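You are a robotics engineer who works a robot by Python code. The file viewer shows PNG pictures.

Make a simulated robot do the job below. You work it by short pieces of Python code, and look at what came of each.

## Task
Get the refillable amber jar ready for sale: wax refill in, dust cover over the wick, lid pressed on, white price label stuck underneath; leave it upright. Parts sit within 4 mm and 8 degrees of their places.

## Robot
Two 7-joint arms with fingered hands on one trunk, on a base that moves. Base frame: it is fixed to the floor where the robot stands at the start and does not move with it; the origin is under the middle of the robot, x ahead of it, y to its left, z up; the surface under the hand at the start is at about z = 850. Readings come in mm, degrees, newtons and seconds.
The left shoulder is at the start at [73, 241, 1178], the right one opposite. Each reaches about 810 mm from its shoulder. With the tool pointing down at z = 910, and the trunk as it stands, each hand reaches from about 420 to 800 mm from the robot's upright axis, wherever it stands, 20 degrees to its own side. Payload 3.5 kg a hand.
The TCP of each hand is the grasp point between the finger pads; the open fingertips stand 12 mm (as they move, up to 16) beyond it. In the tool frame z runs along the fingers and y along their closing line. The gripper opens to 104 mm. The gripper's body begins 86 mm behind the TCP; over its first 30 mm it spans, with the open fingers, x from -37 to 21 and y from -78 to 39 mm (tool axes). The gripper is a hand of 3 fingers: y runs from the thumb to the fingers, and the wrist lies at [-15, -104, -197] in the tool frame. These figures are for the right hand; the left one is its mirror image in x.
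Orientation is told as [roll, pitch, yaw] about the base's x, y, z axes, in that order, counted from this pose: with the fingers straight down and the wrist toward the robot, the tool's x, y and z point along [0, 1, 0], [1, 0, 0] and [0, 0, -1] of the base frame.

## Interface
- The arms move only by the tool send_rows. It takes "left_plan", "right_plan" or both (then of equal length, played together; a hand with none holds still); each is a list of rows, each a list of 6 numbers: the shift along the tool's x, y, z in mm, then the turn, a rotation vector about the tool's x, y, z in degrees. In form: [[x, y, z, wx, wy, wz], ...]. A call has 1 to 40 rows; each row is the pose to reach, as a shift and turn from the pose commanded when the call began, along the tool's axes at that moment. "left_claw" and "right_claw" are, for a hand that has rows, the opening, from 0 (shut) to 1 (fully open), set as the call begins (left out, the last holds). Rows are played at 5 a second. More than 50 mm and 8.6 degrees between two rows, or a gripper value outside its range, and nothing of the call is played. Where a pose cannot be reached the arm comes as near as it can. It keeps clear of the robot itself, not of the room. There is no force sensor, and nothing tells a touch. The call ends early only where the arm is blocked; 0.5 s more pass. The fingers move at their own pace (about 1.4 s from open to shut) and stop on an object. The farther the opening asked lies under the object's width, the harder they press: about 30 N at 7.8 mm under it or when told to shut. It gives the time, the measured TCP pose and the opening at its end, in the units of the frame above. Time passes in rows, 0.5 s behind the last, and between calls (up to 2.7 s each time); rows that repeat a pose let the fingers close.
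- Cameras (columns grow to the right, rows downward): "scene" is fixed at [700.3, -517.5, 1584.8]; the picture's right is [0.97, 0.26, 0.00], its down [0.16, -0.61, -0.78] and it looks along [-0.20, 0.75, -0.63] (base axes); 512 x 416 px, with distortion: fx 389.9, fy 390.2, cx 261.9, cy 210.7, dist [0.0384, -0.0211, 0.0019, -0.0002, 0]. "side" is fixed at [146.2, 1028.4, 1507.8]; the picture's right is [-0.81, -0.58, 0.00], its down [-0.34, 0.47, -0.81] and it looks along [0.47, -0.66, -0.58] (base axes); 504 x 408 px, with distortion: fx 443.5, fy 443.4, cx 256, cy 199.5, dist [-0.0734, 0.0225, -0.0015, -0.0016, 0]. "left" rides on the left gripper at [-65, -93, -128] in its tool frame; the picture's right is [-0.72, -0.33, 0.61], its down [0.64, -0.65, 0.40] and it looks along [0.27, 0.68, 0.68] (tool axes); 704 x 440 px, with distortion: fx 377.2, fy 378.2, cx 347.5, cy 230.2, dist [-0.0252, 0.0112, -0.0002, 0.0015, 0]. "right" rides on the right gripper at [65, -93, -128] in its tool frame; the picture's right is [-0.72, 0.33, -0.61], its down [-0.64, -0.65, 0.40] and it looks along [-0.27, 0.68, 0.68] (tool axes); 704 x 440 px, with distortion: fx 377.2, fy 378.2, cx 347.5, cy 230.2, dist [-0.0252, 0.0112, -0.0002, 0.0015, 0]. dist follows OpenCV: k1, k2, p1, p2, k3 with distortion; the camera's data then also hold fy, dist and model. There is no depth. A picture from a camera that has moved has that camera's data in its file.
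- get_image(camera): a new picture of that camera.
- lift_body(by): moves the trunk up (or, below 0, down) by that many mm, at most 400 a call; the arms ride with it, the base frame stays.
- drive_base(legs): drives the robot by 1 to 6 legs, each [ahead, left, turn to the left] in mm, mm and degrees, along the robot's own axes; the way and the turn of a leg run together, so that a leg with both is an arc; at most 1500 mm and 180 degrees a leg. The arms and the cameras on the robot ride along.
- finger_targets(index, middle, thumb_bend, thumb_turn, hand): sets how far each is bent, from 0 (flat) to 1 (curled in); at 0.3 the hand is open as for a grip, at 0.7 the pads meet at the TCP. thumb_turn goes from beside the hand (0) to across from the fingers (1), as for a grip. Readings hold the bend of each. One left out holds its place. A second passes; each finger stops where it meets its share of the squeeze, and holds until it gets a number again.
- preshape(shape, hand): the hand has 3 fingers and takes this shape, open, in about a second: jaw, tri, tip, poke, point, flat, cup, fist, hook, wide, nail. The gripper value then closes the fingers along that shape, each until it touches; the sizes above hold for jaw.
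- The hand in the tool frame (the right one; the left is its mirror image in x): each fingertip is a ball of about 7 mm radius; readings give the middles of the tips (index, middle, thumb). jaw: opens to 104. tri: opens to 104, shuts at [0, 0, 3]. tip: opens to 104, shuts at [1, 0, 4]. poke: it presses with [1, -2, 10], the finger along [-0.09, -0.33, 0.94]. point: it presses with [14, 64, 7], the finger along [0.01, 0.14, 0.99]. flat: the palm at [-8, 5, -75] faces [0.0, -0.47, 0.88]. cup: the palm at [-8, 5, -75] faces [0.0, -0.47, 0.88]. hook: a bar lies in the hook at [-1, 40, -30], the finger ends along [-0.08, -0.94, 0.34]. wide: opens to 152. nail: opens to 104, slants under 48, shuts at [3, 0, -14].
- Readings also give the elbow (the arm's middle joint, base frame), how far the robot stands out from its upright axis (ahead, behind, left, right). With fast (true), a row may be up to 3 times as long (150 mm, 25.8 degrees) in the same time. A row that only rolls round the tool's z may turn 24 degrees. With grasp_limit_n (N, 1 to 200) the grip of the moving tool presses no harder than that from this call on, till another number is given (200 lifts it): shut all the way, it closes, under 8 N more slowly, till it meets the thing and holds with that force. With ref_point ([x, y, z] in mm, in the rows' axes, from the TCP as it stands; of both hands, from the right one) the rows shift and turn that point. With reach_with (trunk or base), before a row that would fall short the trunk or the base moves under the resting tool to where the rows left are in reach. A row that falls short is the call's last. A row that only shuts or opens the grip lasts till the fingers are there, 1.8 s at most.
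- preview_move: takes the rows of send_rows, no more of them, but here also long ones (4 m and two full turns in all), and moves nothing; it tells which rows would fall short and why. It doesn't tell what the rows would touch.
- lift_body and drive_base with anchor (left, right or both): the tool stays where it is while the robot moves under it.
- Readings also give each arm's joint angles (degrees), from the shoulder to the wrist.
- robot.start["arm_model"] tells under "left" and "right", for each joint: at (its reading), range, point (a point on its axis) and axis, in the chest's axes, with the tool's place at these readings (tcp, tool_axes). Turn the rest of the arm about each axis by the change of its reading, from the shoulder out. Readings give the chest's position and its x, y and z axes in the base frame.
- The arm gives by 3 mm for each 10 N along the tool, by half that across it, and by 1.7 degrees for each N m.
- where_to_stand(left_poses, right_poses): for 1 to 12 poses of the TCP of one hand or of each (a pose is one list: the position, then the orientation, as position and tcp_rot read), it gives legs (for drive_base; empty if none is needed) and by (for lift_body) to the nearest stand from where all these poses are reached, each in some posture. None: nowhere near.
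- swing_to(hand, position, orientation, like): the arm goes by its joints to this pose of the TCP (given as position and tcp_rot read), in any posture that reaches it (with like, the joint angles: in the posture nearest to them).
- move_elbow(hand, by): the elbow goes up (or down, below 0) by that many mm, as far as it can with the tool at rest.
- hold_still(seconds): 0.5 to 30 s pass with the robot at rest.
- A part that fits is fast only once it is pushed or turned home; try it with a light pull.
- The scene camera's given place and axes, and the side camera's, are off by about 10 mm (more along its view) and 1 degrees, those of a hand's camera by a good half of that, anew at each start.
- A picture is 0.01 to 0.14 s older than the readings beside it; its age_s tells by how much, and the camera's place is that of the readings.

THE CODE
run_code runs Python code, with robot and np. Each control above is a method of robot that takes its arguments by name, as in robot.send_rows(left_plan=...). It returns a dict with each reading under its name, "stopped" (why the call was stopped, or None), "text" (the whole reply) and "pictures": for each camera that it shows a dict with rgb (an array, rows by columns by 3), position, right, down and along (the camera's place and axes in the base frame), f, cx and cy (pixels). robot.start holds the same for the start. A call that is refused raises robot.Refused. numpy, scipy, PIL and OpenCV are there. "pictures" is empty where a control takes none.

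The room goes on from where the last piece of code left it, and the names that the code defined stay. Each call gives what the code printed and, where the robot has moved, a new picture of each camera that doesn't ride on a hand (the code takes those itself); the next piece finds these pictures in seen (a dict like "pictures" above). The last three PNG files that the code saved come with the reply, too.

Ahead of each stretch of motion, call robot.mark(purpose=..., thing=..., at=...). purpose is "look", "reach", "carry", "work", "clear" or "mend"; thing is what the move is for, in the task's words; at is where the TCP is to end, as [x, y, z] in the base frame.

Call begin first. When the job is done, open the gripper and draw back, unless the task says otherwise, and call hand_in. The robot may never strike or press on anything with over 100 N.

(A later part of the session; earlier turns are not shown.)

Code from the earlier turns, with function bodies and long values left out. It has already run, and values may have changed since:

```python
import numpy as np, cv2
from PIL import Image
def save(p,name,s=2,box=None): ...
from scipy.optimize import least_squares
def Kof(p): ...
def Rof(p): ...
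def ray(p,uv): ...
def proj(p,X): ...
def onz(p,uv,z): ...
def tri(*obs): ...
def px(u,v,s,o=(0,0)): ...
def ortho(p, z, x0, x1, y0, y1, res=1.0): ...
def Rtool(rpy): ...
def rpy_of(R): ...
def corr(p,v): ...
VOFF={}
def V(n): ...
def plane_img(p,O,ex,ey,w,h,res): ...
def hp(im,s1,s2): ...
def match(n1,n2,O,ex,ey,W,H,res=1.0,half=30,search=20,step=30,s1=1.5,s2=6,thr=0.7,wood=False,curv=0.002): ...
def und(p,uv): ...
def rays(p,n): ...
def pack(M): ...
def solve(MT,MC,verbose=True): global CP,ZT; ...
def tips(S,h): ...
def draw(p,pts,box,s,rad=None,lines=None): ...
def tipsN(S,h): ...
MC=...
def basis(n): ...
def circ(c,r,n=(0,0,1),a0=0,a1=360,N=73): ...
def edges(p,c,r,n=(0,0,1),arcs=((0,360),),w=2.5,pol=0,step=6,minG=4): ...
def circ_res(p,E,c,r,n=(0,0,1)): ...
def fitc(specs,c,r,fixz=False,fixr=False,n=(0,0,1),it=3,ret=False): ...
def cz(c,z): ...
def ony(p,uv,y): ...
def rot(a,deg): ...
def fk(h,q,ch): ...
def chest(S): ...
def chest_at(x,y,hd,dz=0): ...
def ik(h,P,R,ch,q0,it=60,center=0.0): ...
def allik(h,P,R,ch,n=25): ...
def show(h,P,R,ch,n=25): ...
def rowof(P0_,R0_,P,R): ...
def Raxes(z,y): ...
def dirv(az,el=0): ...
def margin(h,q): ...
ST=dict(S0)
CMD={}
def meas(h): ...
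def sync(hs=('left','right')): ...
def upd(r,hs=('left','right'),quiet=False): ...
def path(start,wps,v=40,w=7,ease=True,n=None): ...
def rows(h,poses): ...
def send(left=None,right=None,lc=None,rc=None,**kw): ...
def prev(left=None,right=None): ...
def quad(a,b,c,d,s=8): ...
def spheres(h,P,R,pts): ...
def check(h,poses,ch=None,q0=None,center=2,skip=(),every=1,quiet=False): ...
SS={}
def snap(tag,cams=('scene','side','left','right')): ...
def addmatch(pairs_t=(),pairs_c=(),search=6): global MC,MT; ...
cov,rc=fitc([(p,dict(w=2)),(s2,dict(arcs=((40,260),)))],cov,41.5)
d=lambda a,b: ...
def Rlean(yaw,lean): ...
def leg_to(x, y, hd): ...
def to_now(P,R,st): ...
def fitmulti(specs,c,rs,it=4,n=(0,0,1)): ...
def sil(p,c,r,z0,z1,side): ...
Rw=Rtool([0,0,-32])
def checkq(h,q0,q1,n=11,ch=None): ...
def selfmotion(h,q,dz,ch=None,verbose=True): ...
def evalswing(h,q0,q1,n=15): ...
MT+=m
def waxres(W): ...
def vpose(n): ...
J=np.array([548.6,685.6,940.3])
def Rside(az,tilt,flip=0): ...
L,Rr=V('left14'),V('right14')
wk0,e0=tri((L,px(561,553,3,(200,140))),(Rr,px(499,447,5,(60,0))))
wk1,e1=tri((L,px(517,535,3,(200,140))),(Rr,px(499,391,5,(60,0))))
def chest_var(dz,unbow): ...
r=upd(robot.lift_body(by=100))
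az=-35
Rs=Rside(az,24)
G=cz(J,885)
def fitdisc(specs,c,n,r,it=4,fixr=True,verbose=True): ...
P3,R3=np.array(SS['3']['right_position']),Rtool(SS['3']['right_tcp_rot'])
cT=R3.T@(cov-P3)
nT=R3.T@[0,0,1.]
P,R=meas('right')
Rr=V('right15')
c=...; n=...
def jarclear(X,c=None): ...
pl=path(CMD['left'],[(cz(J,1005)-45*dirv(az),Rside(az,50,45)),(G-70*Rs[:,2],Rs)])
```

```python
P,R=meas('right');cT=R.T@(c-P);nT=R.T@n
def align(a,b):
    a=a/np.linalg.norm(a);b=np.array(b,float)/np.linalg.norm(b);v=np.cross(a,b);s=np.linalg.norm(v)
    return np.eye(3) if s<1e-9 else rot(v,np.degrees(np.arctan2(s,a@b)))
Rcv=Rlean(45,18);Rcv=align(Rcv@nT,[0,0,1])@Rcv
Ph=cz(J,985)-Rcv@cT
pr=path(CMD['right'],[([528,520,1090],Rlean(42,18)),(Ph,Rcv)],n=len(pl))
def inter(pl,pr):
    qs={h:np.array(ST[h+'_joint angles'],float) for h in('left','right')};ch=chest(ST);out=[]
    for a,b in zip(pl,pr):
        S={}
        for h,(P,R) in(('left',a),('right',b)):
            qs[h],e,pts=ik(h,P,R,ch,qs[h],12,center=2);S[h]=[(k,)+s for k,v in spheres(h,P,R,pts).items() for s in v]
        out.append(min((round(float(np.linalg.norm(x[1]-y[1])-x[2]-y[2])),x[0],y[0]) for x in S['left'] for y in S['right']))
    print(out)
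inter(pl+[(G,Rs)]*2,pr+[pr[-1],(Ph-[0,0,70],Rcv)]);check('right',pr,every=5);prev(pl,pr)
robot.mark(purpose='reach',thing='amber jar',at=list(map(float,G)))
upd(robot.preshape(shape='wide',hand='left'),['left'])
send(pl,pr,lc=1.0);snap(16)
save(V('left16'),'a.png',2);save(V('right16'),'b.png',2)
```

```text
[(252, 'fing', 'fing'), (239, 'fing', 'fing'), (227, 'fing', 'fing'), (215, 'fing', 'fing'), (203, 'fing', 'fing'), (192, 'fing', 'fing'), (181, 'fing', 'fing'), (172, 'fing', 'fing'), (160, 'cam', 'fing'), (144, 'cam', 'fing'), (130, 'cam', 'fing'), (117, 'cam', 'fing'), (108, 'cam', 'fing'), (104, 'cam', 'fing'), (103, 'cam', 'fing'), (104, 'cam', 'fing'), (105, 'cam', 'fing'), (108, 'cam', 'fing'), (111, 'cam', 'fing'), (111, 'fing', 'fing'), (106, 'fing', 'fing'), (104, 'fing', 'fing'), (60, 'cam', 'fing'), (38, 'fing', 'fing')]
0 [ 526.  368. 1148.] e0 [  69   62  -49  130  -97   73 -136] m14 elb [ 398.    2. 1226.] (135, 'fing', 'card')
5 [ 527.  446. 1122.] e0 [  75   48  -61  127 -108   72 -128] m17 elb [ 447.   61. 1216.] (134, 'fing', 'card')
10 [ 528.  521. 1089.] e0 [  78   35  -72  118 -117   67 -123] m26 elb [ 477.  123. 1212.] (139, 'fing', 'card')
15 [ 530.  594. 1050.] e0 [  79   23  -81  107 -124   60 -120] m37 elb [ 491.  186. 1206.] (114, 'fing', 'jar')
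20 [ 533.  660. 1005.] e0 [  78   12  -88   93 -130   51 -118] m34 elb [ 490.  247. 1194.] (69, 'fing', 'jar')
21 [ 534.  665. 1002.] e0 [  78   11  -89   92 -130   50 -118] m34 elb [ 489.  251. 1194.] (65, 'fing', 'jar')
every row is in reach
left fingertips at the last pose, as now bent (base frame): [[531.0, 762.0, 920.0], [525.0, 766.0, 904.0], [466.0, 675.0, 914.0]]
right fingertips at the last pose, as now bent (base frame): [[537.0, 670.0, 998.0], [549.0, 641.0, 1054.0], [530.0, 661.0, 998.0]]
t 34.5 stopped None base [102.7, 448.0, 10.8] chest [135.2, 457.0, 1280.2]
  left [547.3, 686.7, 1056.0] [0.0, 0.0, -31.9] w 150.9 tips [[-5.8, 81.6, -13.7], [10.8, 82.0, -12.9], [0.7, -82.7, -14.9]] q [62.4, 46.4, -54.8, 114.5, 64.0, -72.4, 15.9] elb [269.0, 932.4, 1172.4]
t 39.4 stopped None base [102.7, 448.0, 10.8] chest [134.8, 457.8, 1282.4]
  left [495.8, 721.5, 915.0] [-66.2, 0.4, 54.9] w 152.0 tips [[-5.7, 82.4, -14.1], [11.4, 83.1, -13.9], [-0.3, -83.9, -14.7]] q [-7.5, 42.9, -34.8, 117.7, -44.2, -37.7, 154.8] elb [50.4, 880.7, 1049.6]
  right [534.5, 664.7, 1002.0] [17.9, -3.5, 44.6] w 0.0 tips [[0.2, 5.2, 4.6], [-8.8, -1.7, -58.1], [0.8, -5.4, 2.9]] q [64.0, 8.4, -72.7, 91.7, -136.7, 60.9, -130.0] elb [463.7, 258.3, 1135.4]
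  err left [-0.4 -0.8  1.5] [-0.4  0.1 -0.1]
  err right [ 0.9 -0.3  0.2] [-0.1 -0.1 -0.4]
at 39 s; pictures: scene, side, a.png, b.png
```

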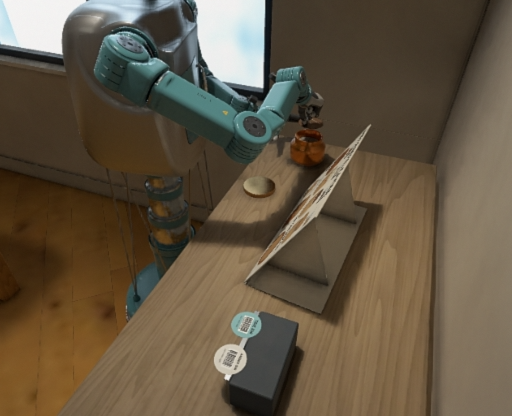

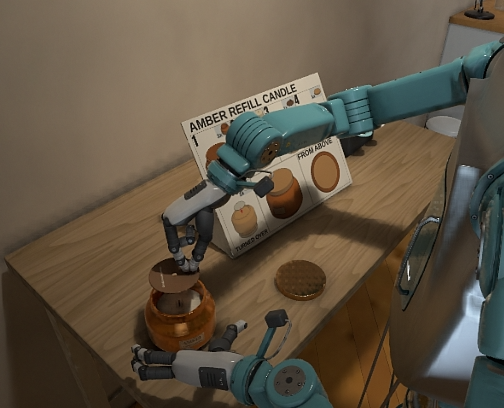

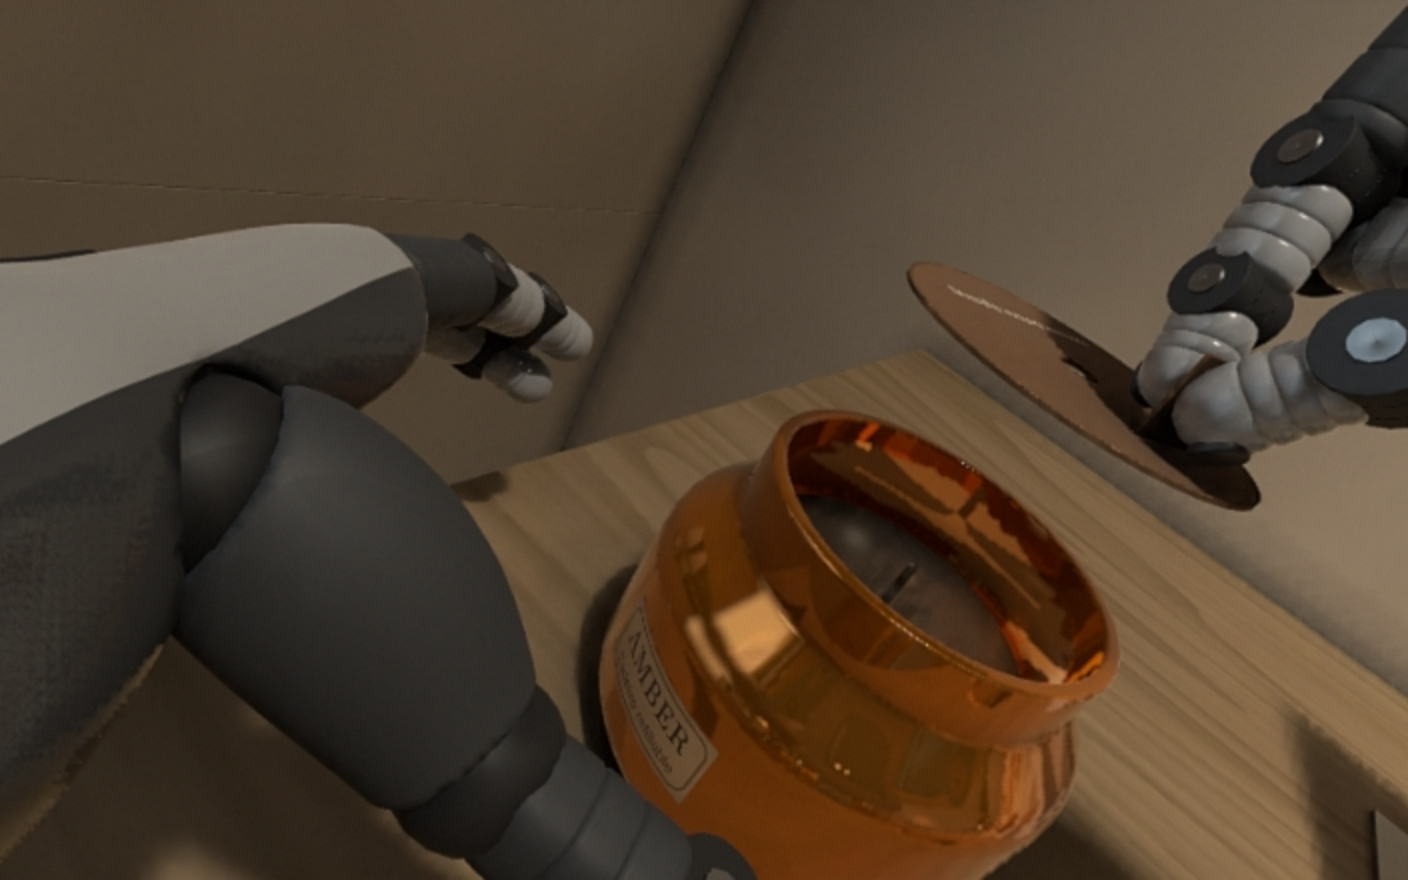

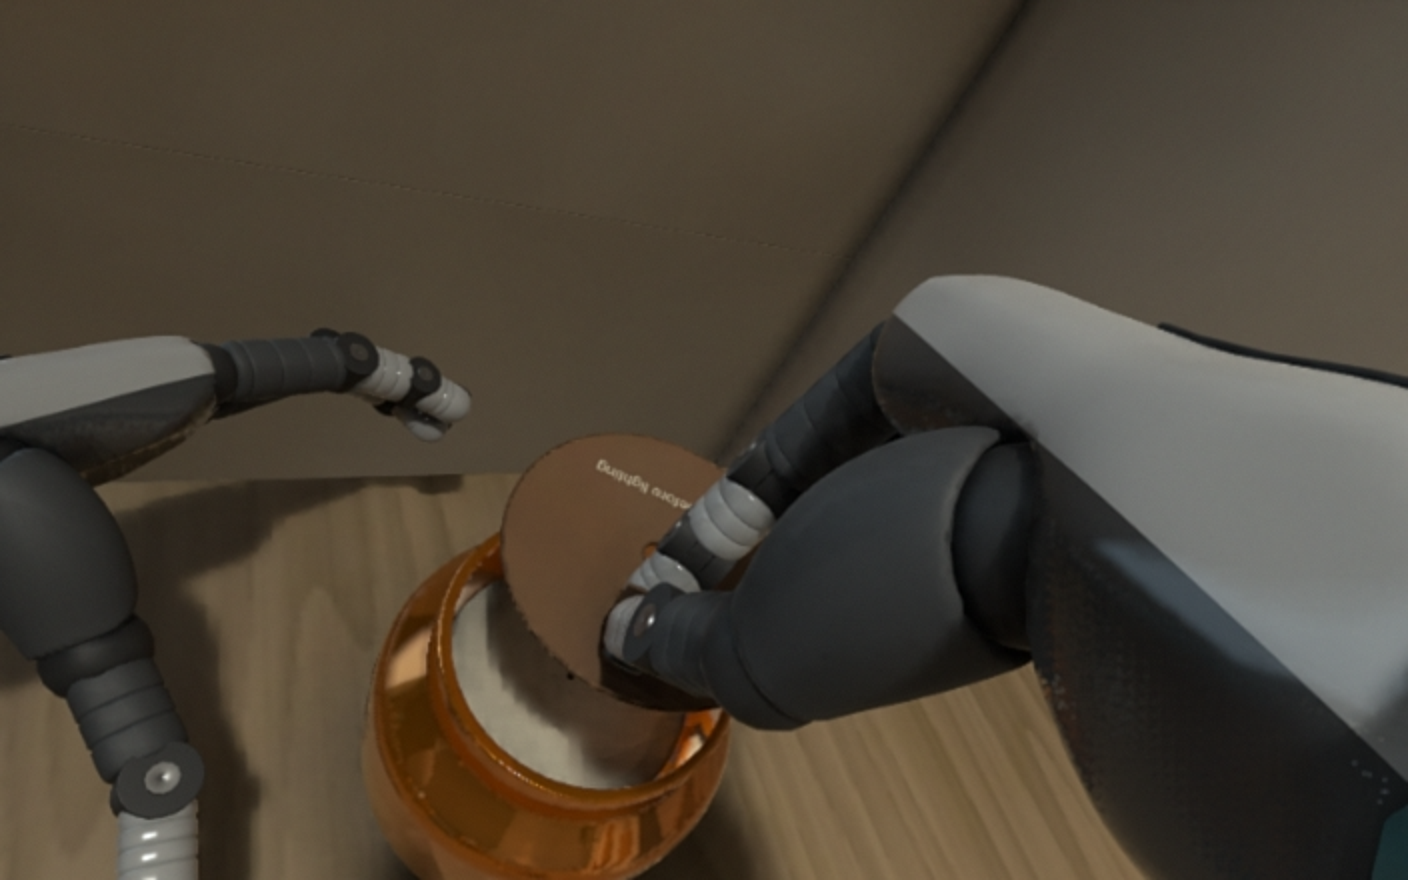

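```python
addmatch([('side0','left16'),('left8','left16'),('left8','right16'),('side0','right16'),('left7','right16'),('side0','left15'),('left8','left15'),('side0','right15'),('left15','right15')])
solve(MT,MC);print(VOFF.get('left16'),VOFF.get('right16'))
L,Rr,sd=V('left16'),V('right16'),V('side16')
P,R=meas('right')
c,n,rcv=fitdisc([(Rr,dict(arcs=((35,215),),w=3,step=4)),(sd,dict(w=1.5,arcs=((10,240),))),(L,dict(w=4,arcs=((0,360),),step=4))],P+R@cT,R@nT,41.3,fixr=False)
Image.fromarray(draw(L,None,(360,110,660,380),5,lines=[circ(c,rcv,n),circ(J,43),circ(J,46.8),np.array([wk0,wk1])])).save('a.png')
Image.fromarray(draw(Rr,None,(170,200,400,440),5,lines=[circ(c,rcv,n),circ(J,43),circ(J,46.8),np.array([wk0,wk1])])).save('b.png')
```

```text
table side0 left16 62 [ 0.8 -0.   0. ]
table left8 left16 15 [ 0.7 -0.3  0. ]
table left8 right16 0 
table side0 right16 0 
table left7 right16 0 
table side0 left15 58 [0.7 0.6 0. ]
table left8 left15 62 [0.6 0.3 0. ]
table side0 right15 111 [-0.9 -1.   0. ]
table left15 right15 42 [-1.4 -1.6  0. ]
scene [5.79, 7.31, 18.73, 0.26, 0.38, -1.28] +- [0.97, 0.71, 1.05, 0.03, 0.05, 0.04]
side [-0.33, -0.13, 11.01, -0.23, 0.04, -0.62] +- [0.91, 0.64, 0.94, 0.03, 0.04, 0.03]
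left [8.07, 6.59, 4.94, 0.78, -0.62, -0.5] +- [0.49, 0.49, 0.65, 0.05, 0.06, 0.06]
right [4.92, -1.12, 0.53, -0.06, 0.36, -0.86] +- [0.48, 0.48, 0.59, 0.06, 0.06, 0.06]
ZT 850.04424199822 0.6503061810304648 med 0.10269568001915073
[-0.1  0.  -0.  -0.  -0.  -0. ] None
c [550.04, 685.87, 986.89] n [-0.0, -0.014, 1.0] r 41.02 [45, 38, 83] med 0.45 sd [0.11, 0.06, 0.04, 0.05, 0.06, 0.07]
at 39 s; pictures: a.png, b.png
```

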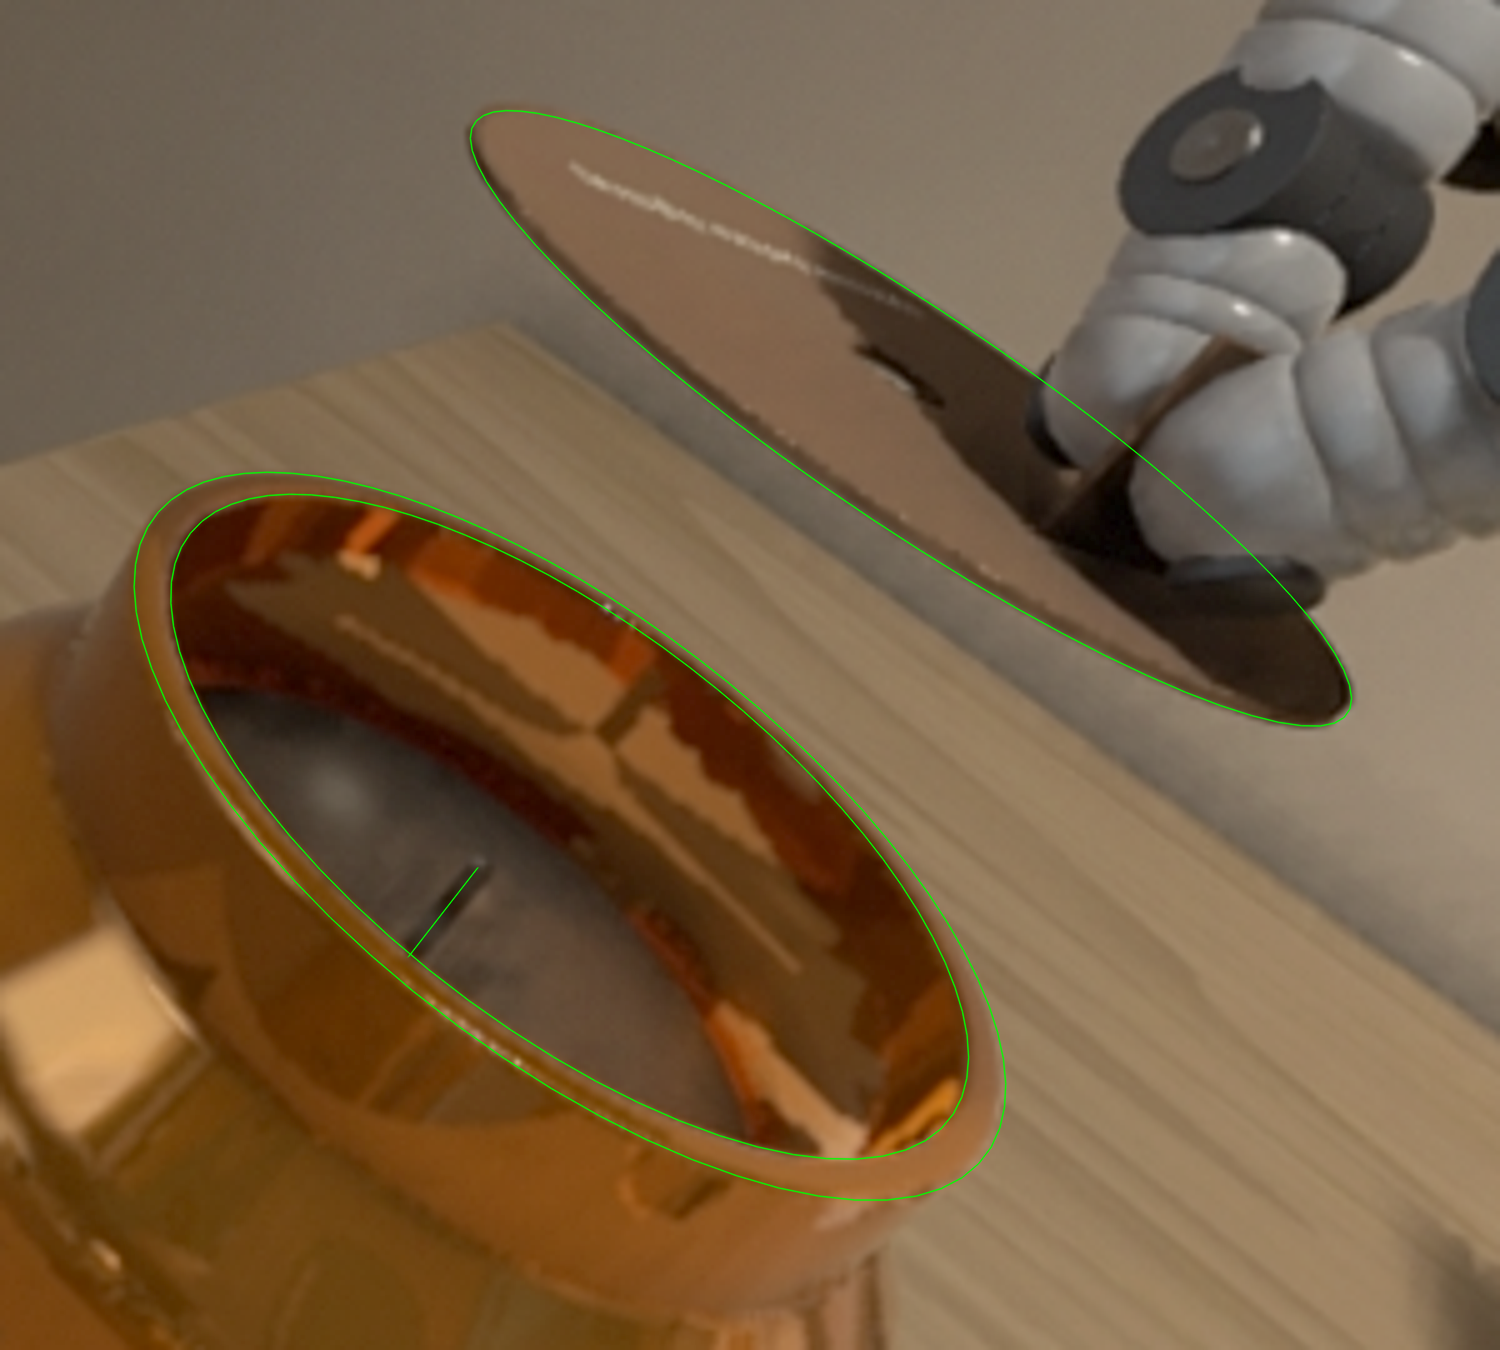

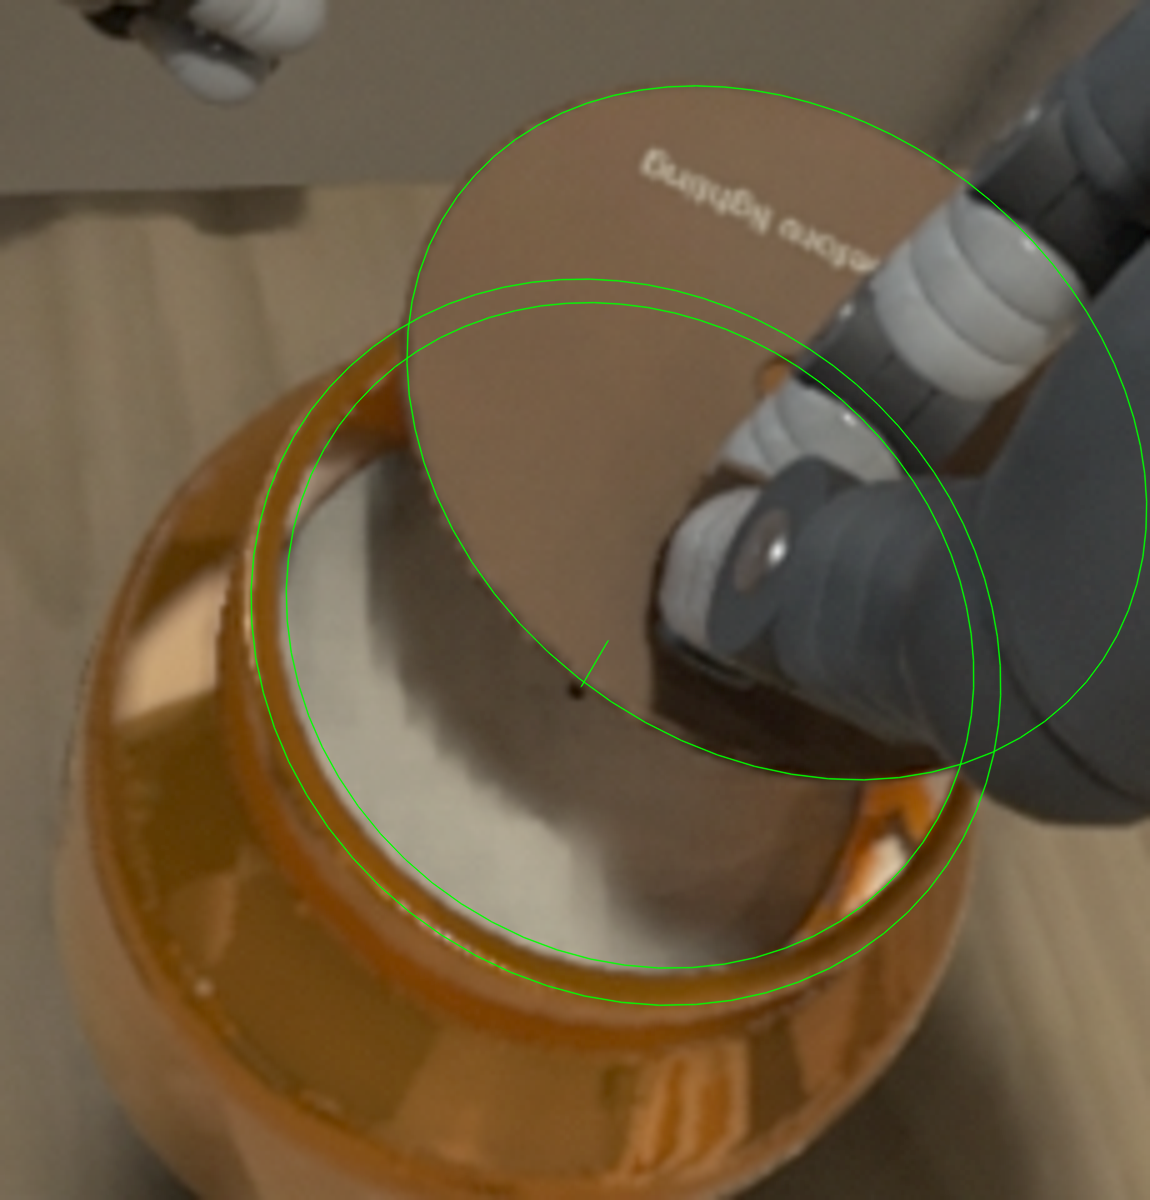

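```python
o=(360,110)
for uv in[(1180,580),(1320,600),(1400,560),(1495,525),(1040,400),(1130,230)]:
    o_,d=ray(L,px(*uv,5,o));X=o_+d*((P-o_)@R[:,0])/(d@R[:,0]);print(uv,'r %.1f h %.1f'%(np.hypot(*(X-c)[:2]),(X-c)[2]),R.T@(X-P))
robot.mark(purpose='carry',thing='dust cover',at=[532,665,936])
Pc,Rcm=CMD['right'];dR=align(n,[0,0,1]);cTc=Rcm.T@(c-Pc);R1=dR@Rcm
def covpose(x,y,z): return (np.array([x,y,z])-R1@cTc,R1)
send(right=path(CMD['right'],[covpose(548.3,685.8,945)],v=16));snap(17)
L,Rr,sd=V('left17'),V('right17'),V('side17')
c2,n2,_=fitdisc([(Rr,dict(arcs=((35,215),),w=3,step=4)),(L,dict(w=3,arcs=((0,360),),step=4))],[548.3,685.8,945],[0,0,1],41.0)
Image.fromarray(draw(L,None,(360,160,660,400),5,lines=[circ(c2,41,n2),circ(J,43)])).save('a.png')
Image.fromarray(draw(Rr,None,(190,190,420,420),5,lines=[circ(c2,41,n2),circ(J,43)])).save('b.png')
```

```text
(1180, 580) r 32.0 h 3.6 [ 0.  -6.8 11.7]
(1320, 600) r 39.3 h 8.2 [ -0.  -13.8   6.4]
(1400, 560) r 40.3 h 12.9 [  0.  -14.3   1.4]
(1495, 525) r 42.1 h 17.6 [ -0.  -15.7  -3.6]
(1040, 400) r 12.2 h 6.2 [ 0.  13.2 10.2]
(1130, 230) r 6.6 h 18.9 [ 0.  21.7 -2.6]
t 40.5 stopped None base [102.7, 448.0, 10.8] chest [134.7, 457.8, 1282.4]
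  right [532.4, 664.5, 960.7] [17.4, -3.3, 44.5] w 0.0 tips [[0.2, 5.2, 4.6], [-8.8, -1.7, -58.1], [0.8, -5.4, 2.9]] q [60.1, 8.0, -74.5, 88.6, -140.1, 56.8, -131.1] elb [450.6, 255.6, 1115.4]
  err right [ 0.6 -0.6  0.5] [ 0.1 -0.3 -0.5]
c [547.95, 685.14, 946.41] n [0.01, -0.017, 1.0] r 41.00 [43, 85] med 0.33 sd [0.07, 0.05, 0.05, 0.05, 0.09, 0.0]
at 41 s; pictures: scene, side, a.png, b.png
```

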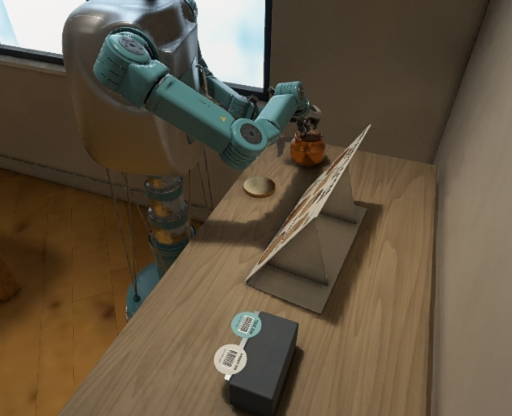

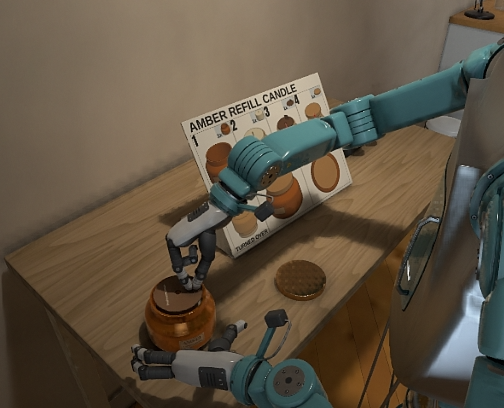

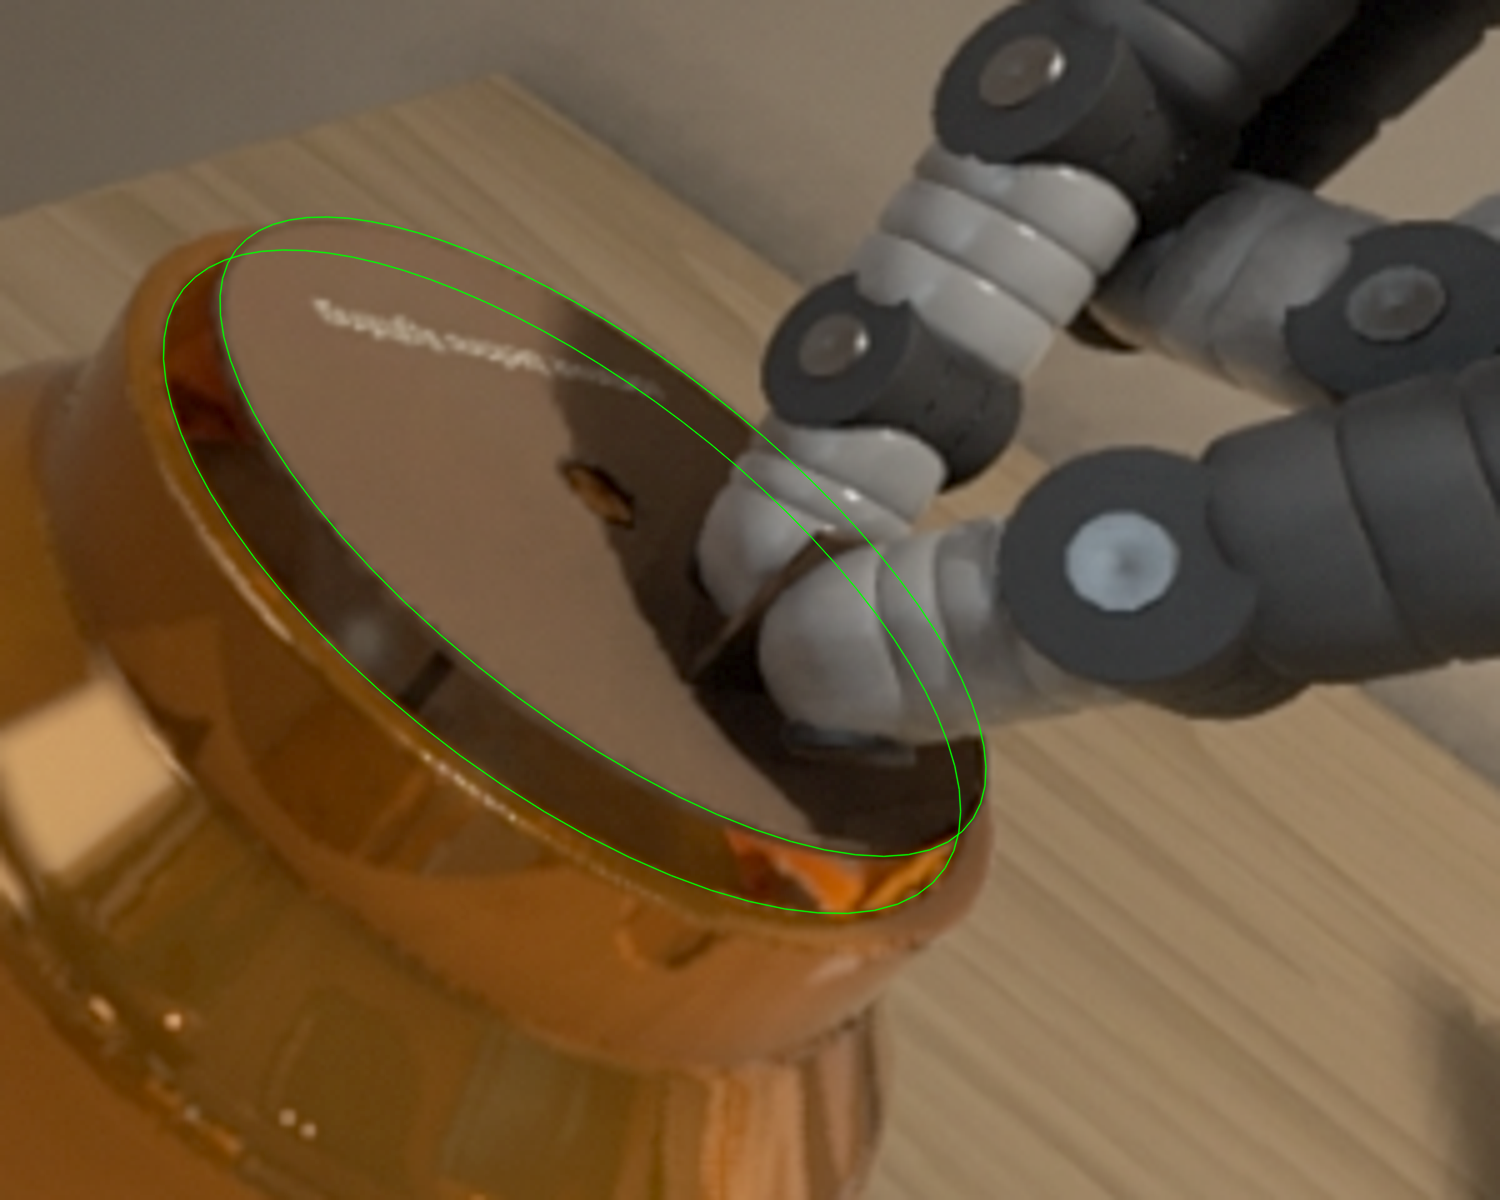

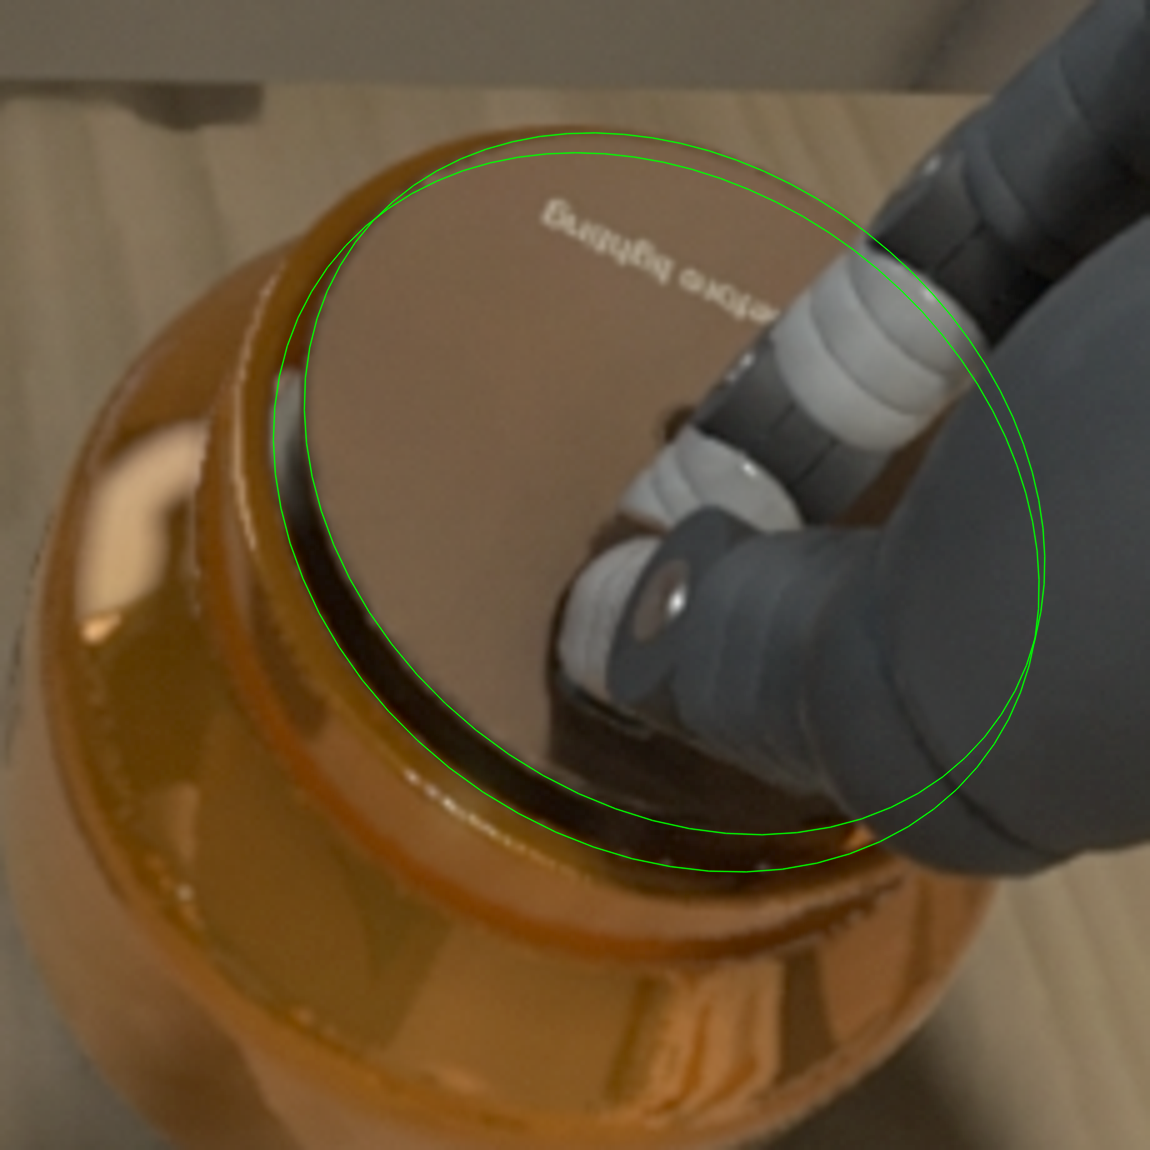

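```python
Pc,Rcm=CMD['right'];cTc=Rcm.T@(c2-Pc)
tilt=rot(dirv(135),3.0)   # far edge down
print(tilt@dirv(45)*100,ST['right_bend'])
def covp(x,y,z,k): 
    R_=rot(dirv(135),3.0*k)@Rcm;return(np.array([x,y,z])-R_@cTc,R_)
pl=[covp(548.6,686.0,944,0),covp(548.7,686.1,939,.2),covp(548.8,686.3,933,.5),covp(548.8,686.4,927,.8),covp(548.8,686.4,922.5,1),covp(548.8,686.4,920,1)]
send(right=pl);snap(18)
Image.fromarray(draw(V('left18'),None,(360,160,660,400),4,lines=[circ(J,43)])).save('a.png')
Image.fromarray(draw(V('right18'),None,(190,170,440,420),4,lines=[circ(J,43)])).save('b.png')
```

```text
[70.6 70.6 -5.2] [0.7, 1.0, 0.7, 1.0]
t 42.2 stopped None base [102.7, 448.0, 10.8] chest [134.7, 457.7, 1282.4]
  right [535.0, 666.6, 934.0] [17.3, -0.1, 44.7] w 0.0 tips [[0.9, 4.1, 3.6], [-8.8, -1.7, -58.1], [0.1, -4.7, 2.3]] q [59.7, 6.0, -75.9, 82.7, -137.7, 55.3, -133.5] elb [450.6, 269.2, 1113.7]
  err right [ 1.8 -0.3 -1.1] [-0.1 -0.2 -0.3]
at 42 s; pictures: scene, side, a.png, b.png
```

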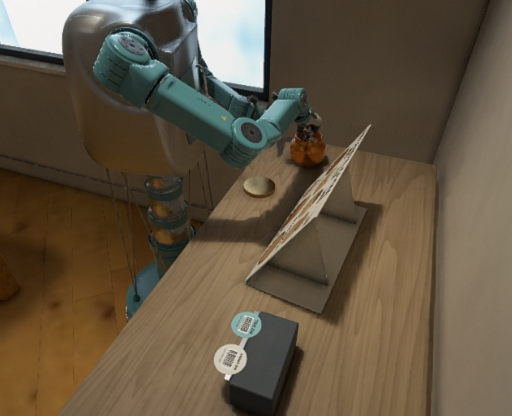

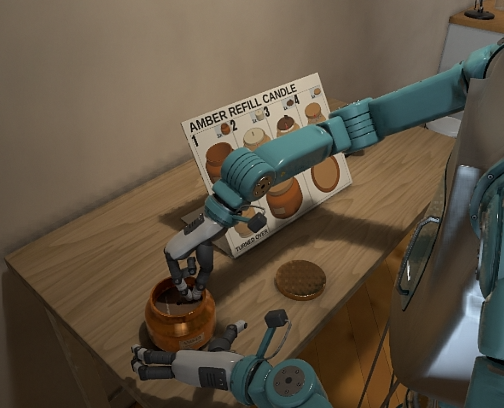

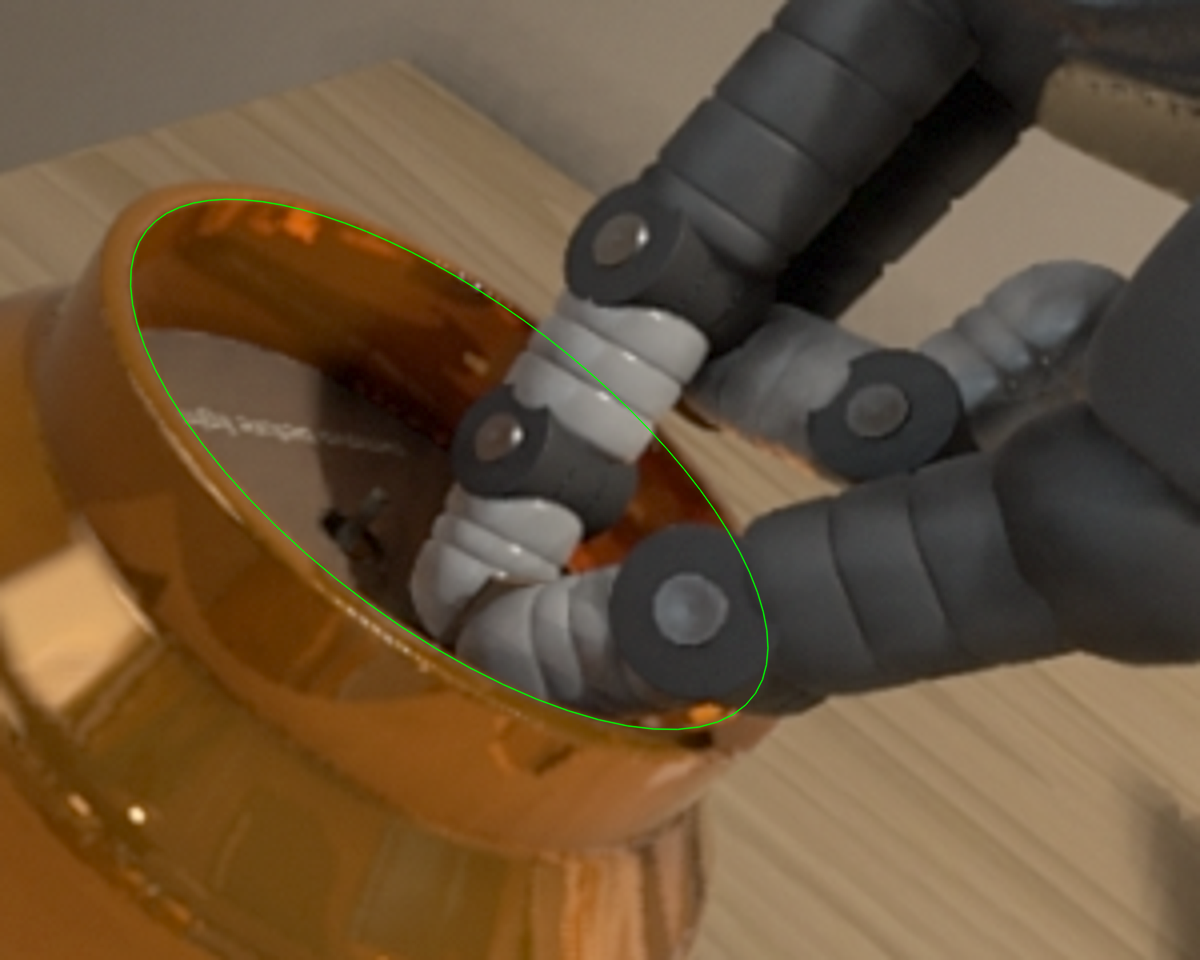

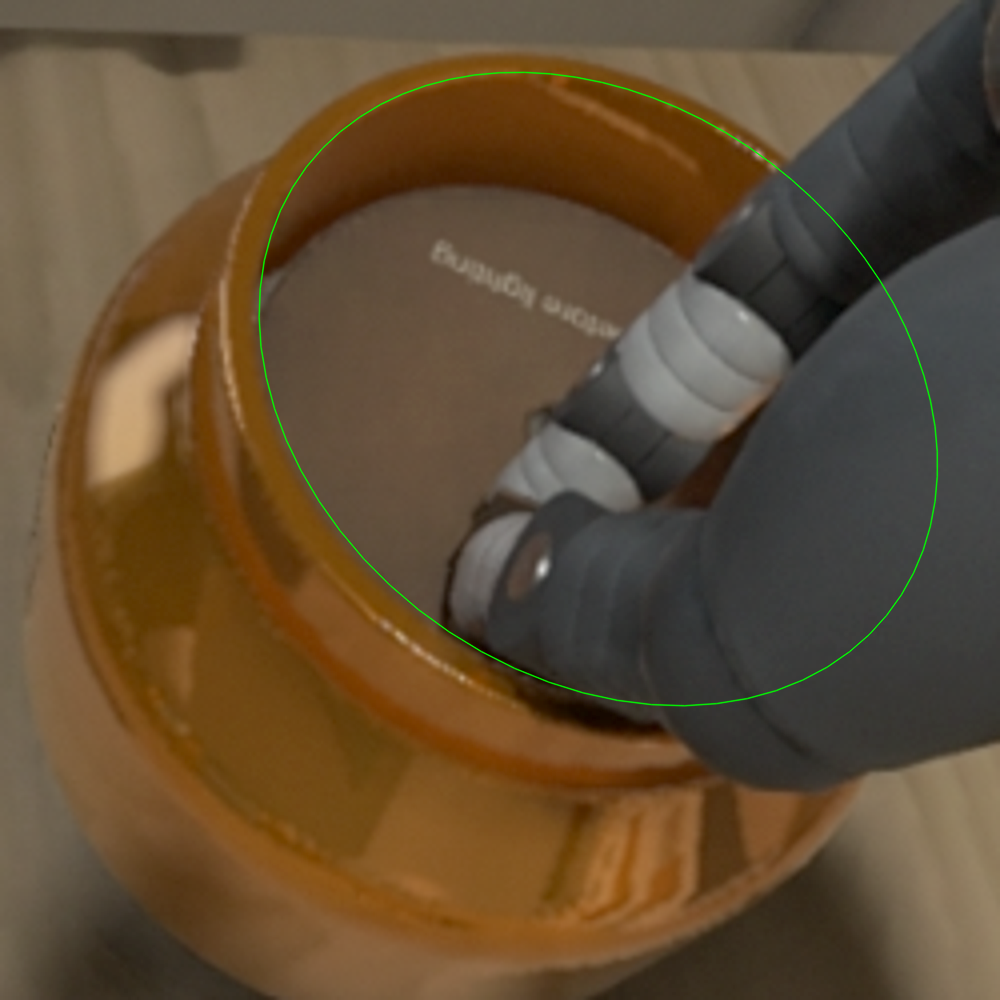

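```python
robot.mark(purpose='clear',thing='dust cover',at=[533,664,985])
r=upd(robot.finger_targets(index=0.645,thumb_bend=0.688,hand='right'),['right']);print(r['right_bend']);snap(19)
Image.fromarray(draw(V('left19'),None,(360,160,660,400),4)).save('a.png')
Image.fromarray(draw(V('right19'),None,(190,170,440,420),4)).save('b.png')
```

```text
t 43.4 stopped None base [102.7, 448.0, 10.8] chest [134.6, 457.7, 1282.4]
  right [534.7, 666.6, 933.9] [17.3, -0.1, 44.7] w 5.1 tips [[0.4, 13.4, 4.1], [-8.8, -1.7, -58.1], [0.1, -7.5, 3.4]] q [59.7, 6.0, -75.9, 82.7, -137.7, 55.4, -133.5] elb [450.6, 269.2, 1113.7]
[0.65, 1.0, 0.7, 1.0]
at 43 s; pictures: scene, side, a.png, b.png
```

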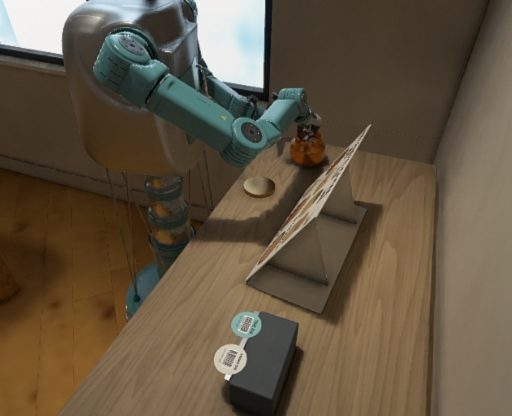

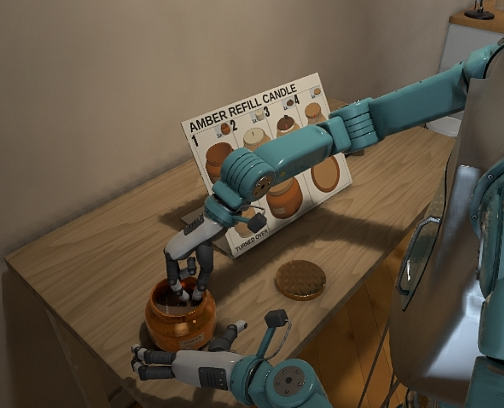

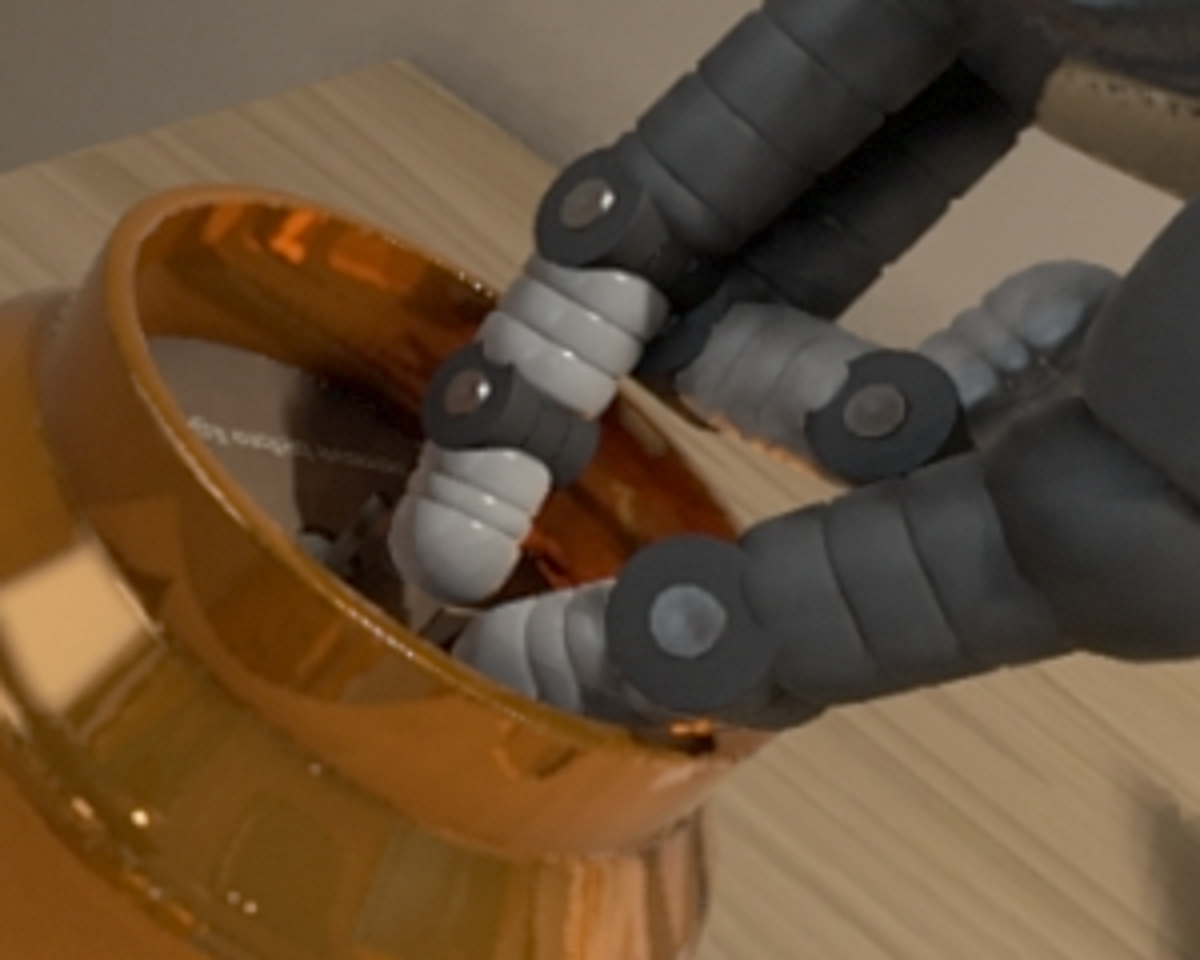

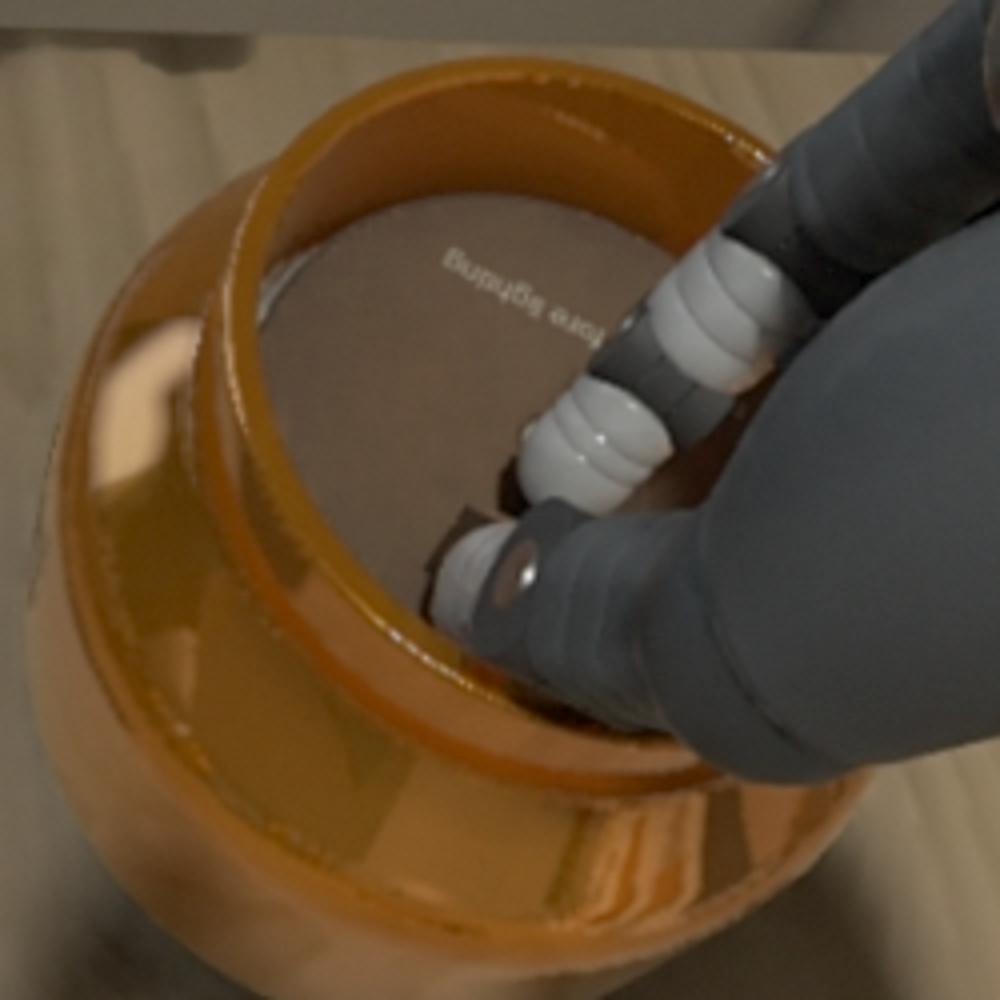

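```python
P,R=CMD['right']
send(right=path(CMD['right'],[(P+[.5,.5,28],R),([535,625,1005],Rlean(52,12))],v=26));snap(20)
L,Rr,sd=V('left20'),V('right20'),V('side20')
Jn,rs=fitmulti([(sd,0,0,dict(pol=1,w=1.2)),(L,1,0,dict(pol=0,w=3,arcs=((-100,40),))),(Rr,1,0,dict(pol=0,w=2.5,arcs=((20,120),)))],J,[43,46.8])
c3,n3,_=fitdisc([(Rr,dict(arcs=((0,160),),w=3,step=4)),(sd,dict(w=1.5,arcs=((-110,20),)))],[548,685,915],[0,0,1],41.0)
Image.fromarray(draw(Rr,None,(110,130,370,390),5,lines=[circ(J,43),circ([548.3,685.5,915],41)])).save('a.png')
Image.fromarray(draw(sd,None,(135,260,230,360),10,lines=[circ(J,43),circ([548.3,685.5,915],41)])).save('b.png')
Image.fromarray(draw(L,None,(360,160,660,400),3.5,lines=[circ(J,43),circ([548.3,685.5,915],41)])).save('c.png')
```

```text
t 44.9 stopped None base [102.7, 448.0, 10.8] chest [134.7, 457.7, 1282.5]
  right [535.6, 624.9, 1004.8] [11.8, -0.1, 51.8] w 10.9 tips [[3.1, 14.3, 3.6], [-8.8, -1.7, -58.1], [0.2, -10.9, 2.7]] q [67.0, 12.8, -73.1, 95.4, -129.5, 65.3, -139.7] elb [470.9, 236.7, 1150.8]
  err right [ 0.6 -0.1 -0.2] [-0.  -0.2 -0.2]
[547.69, 685.62, 940.37] [43.06, 46.55] [51, 21, 16] med 0.31
c [547.59, 686.2, 915.92] n [-0.015, -0.009, 1.0] r 41.00 [36, 21] med 0.23 sd [0.46, 0.8, 0.44, 0.64, 1.36, 0.0]
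at 45 s; pictures: scene, side, a.png, b.png, c.png
```

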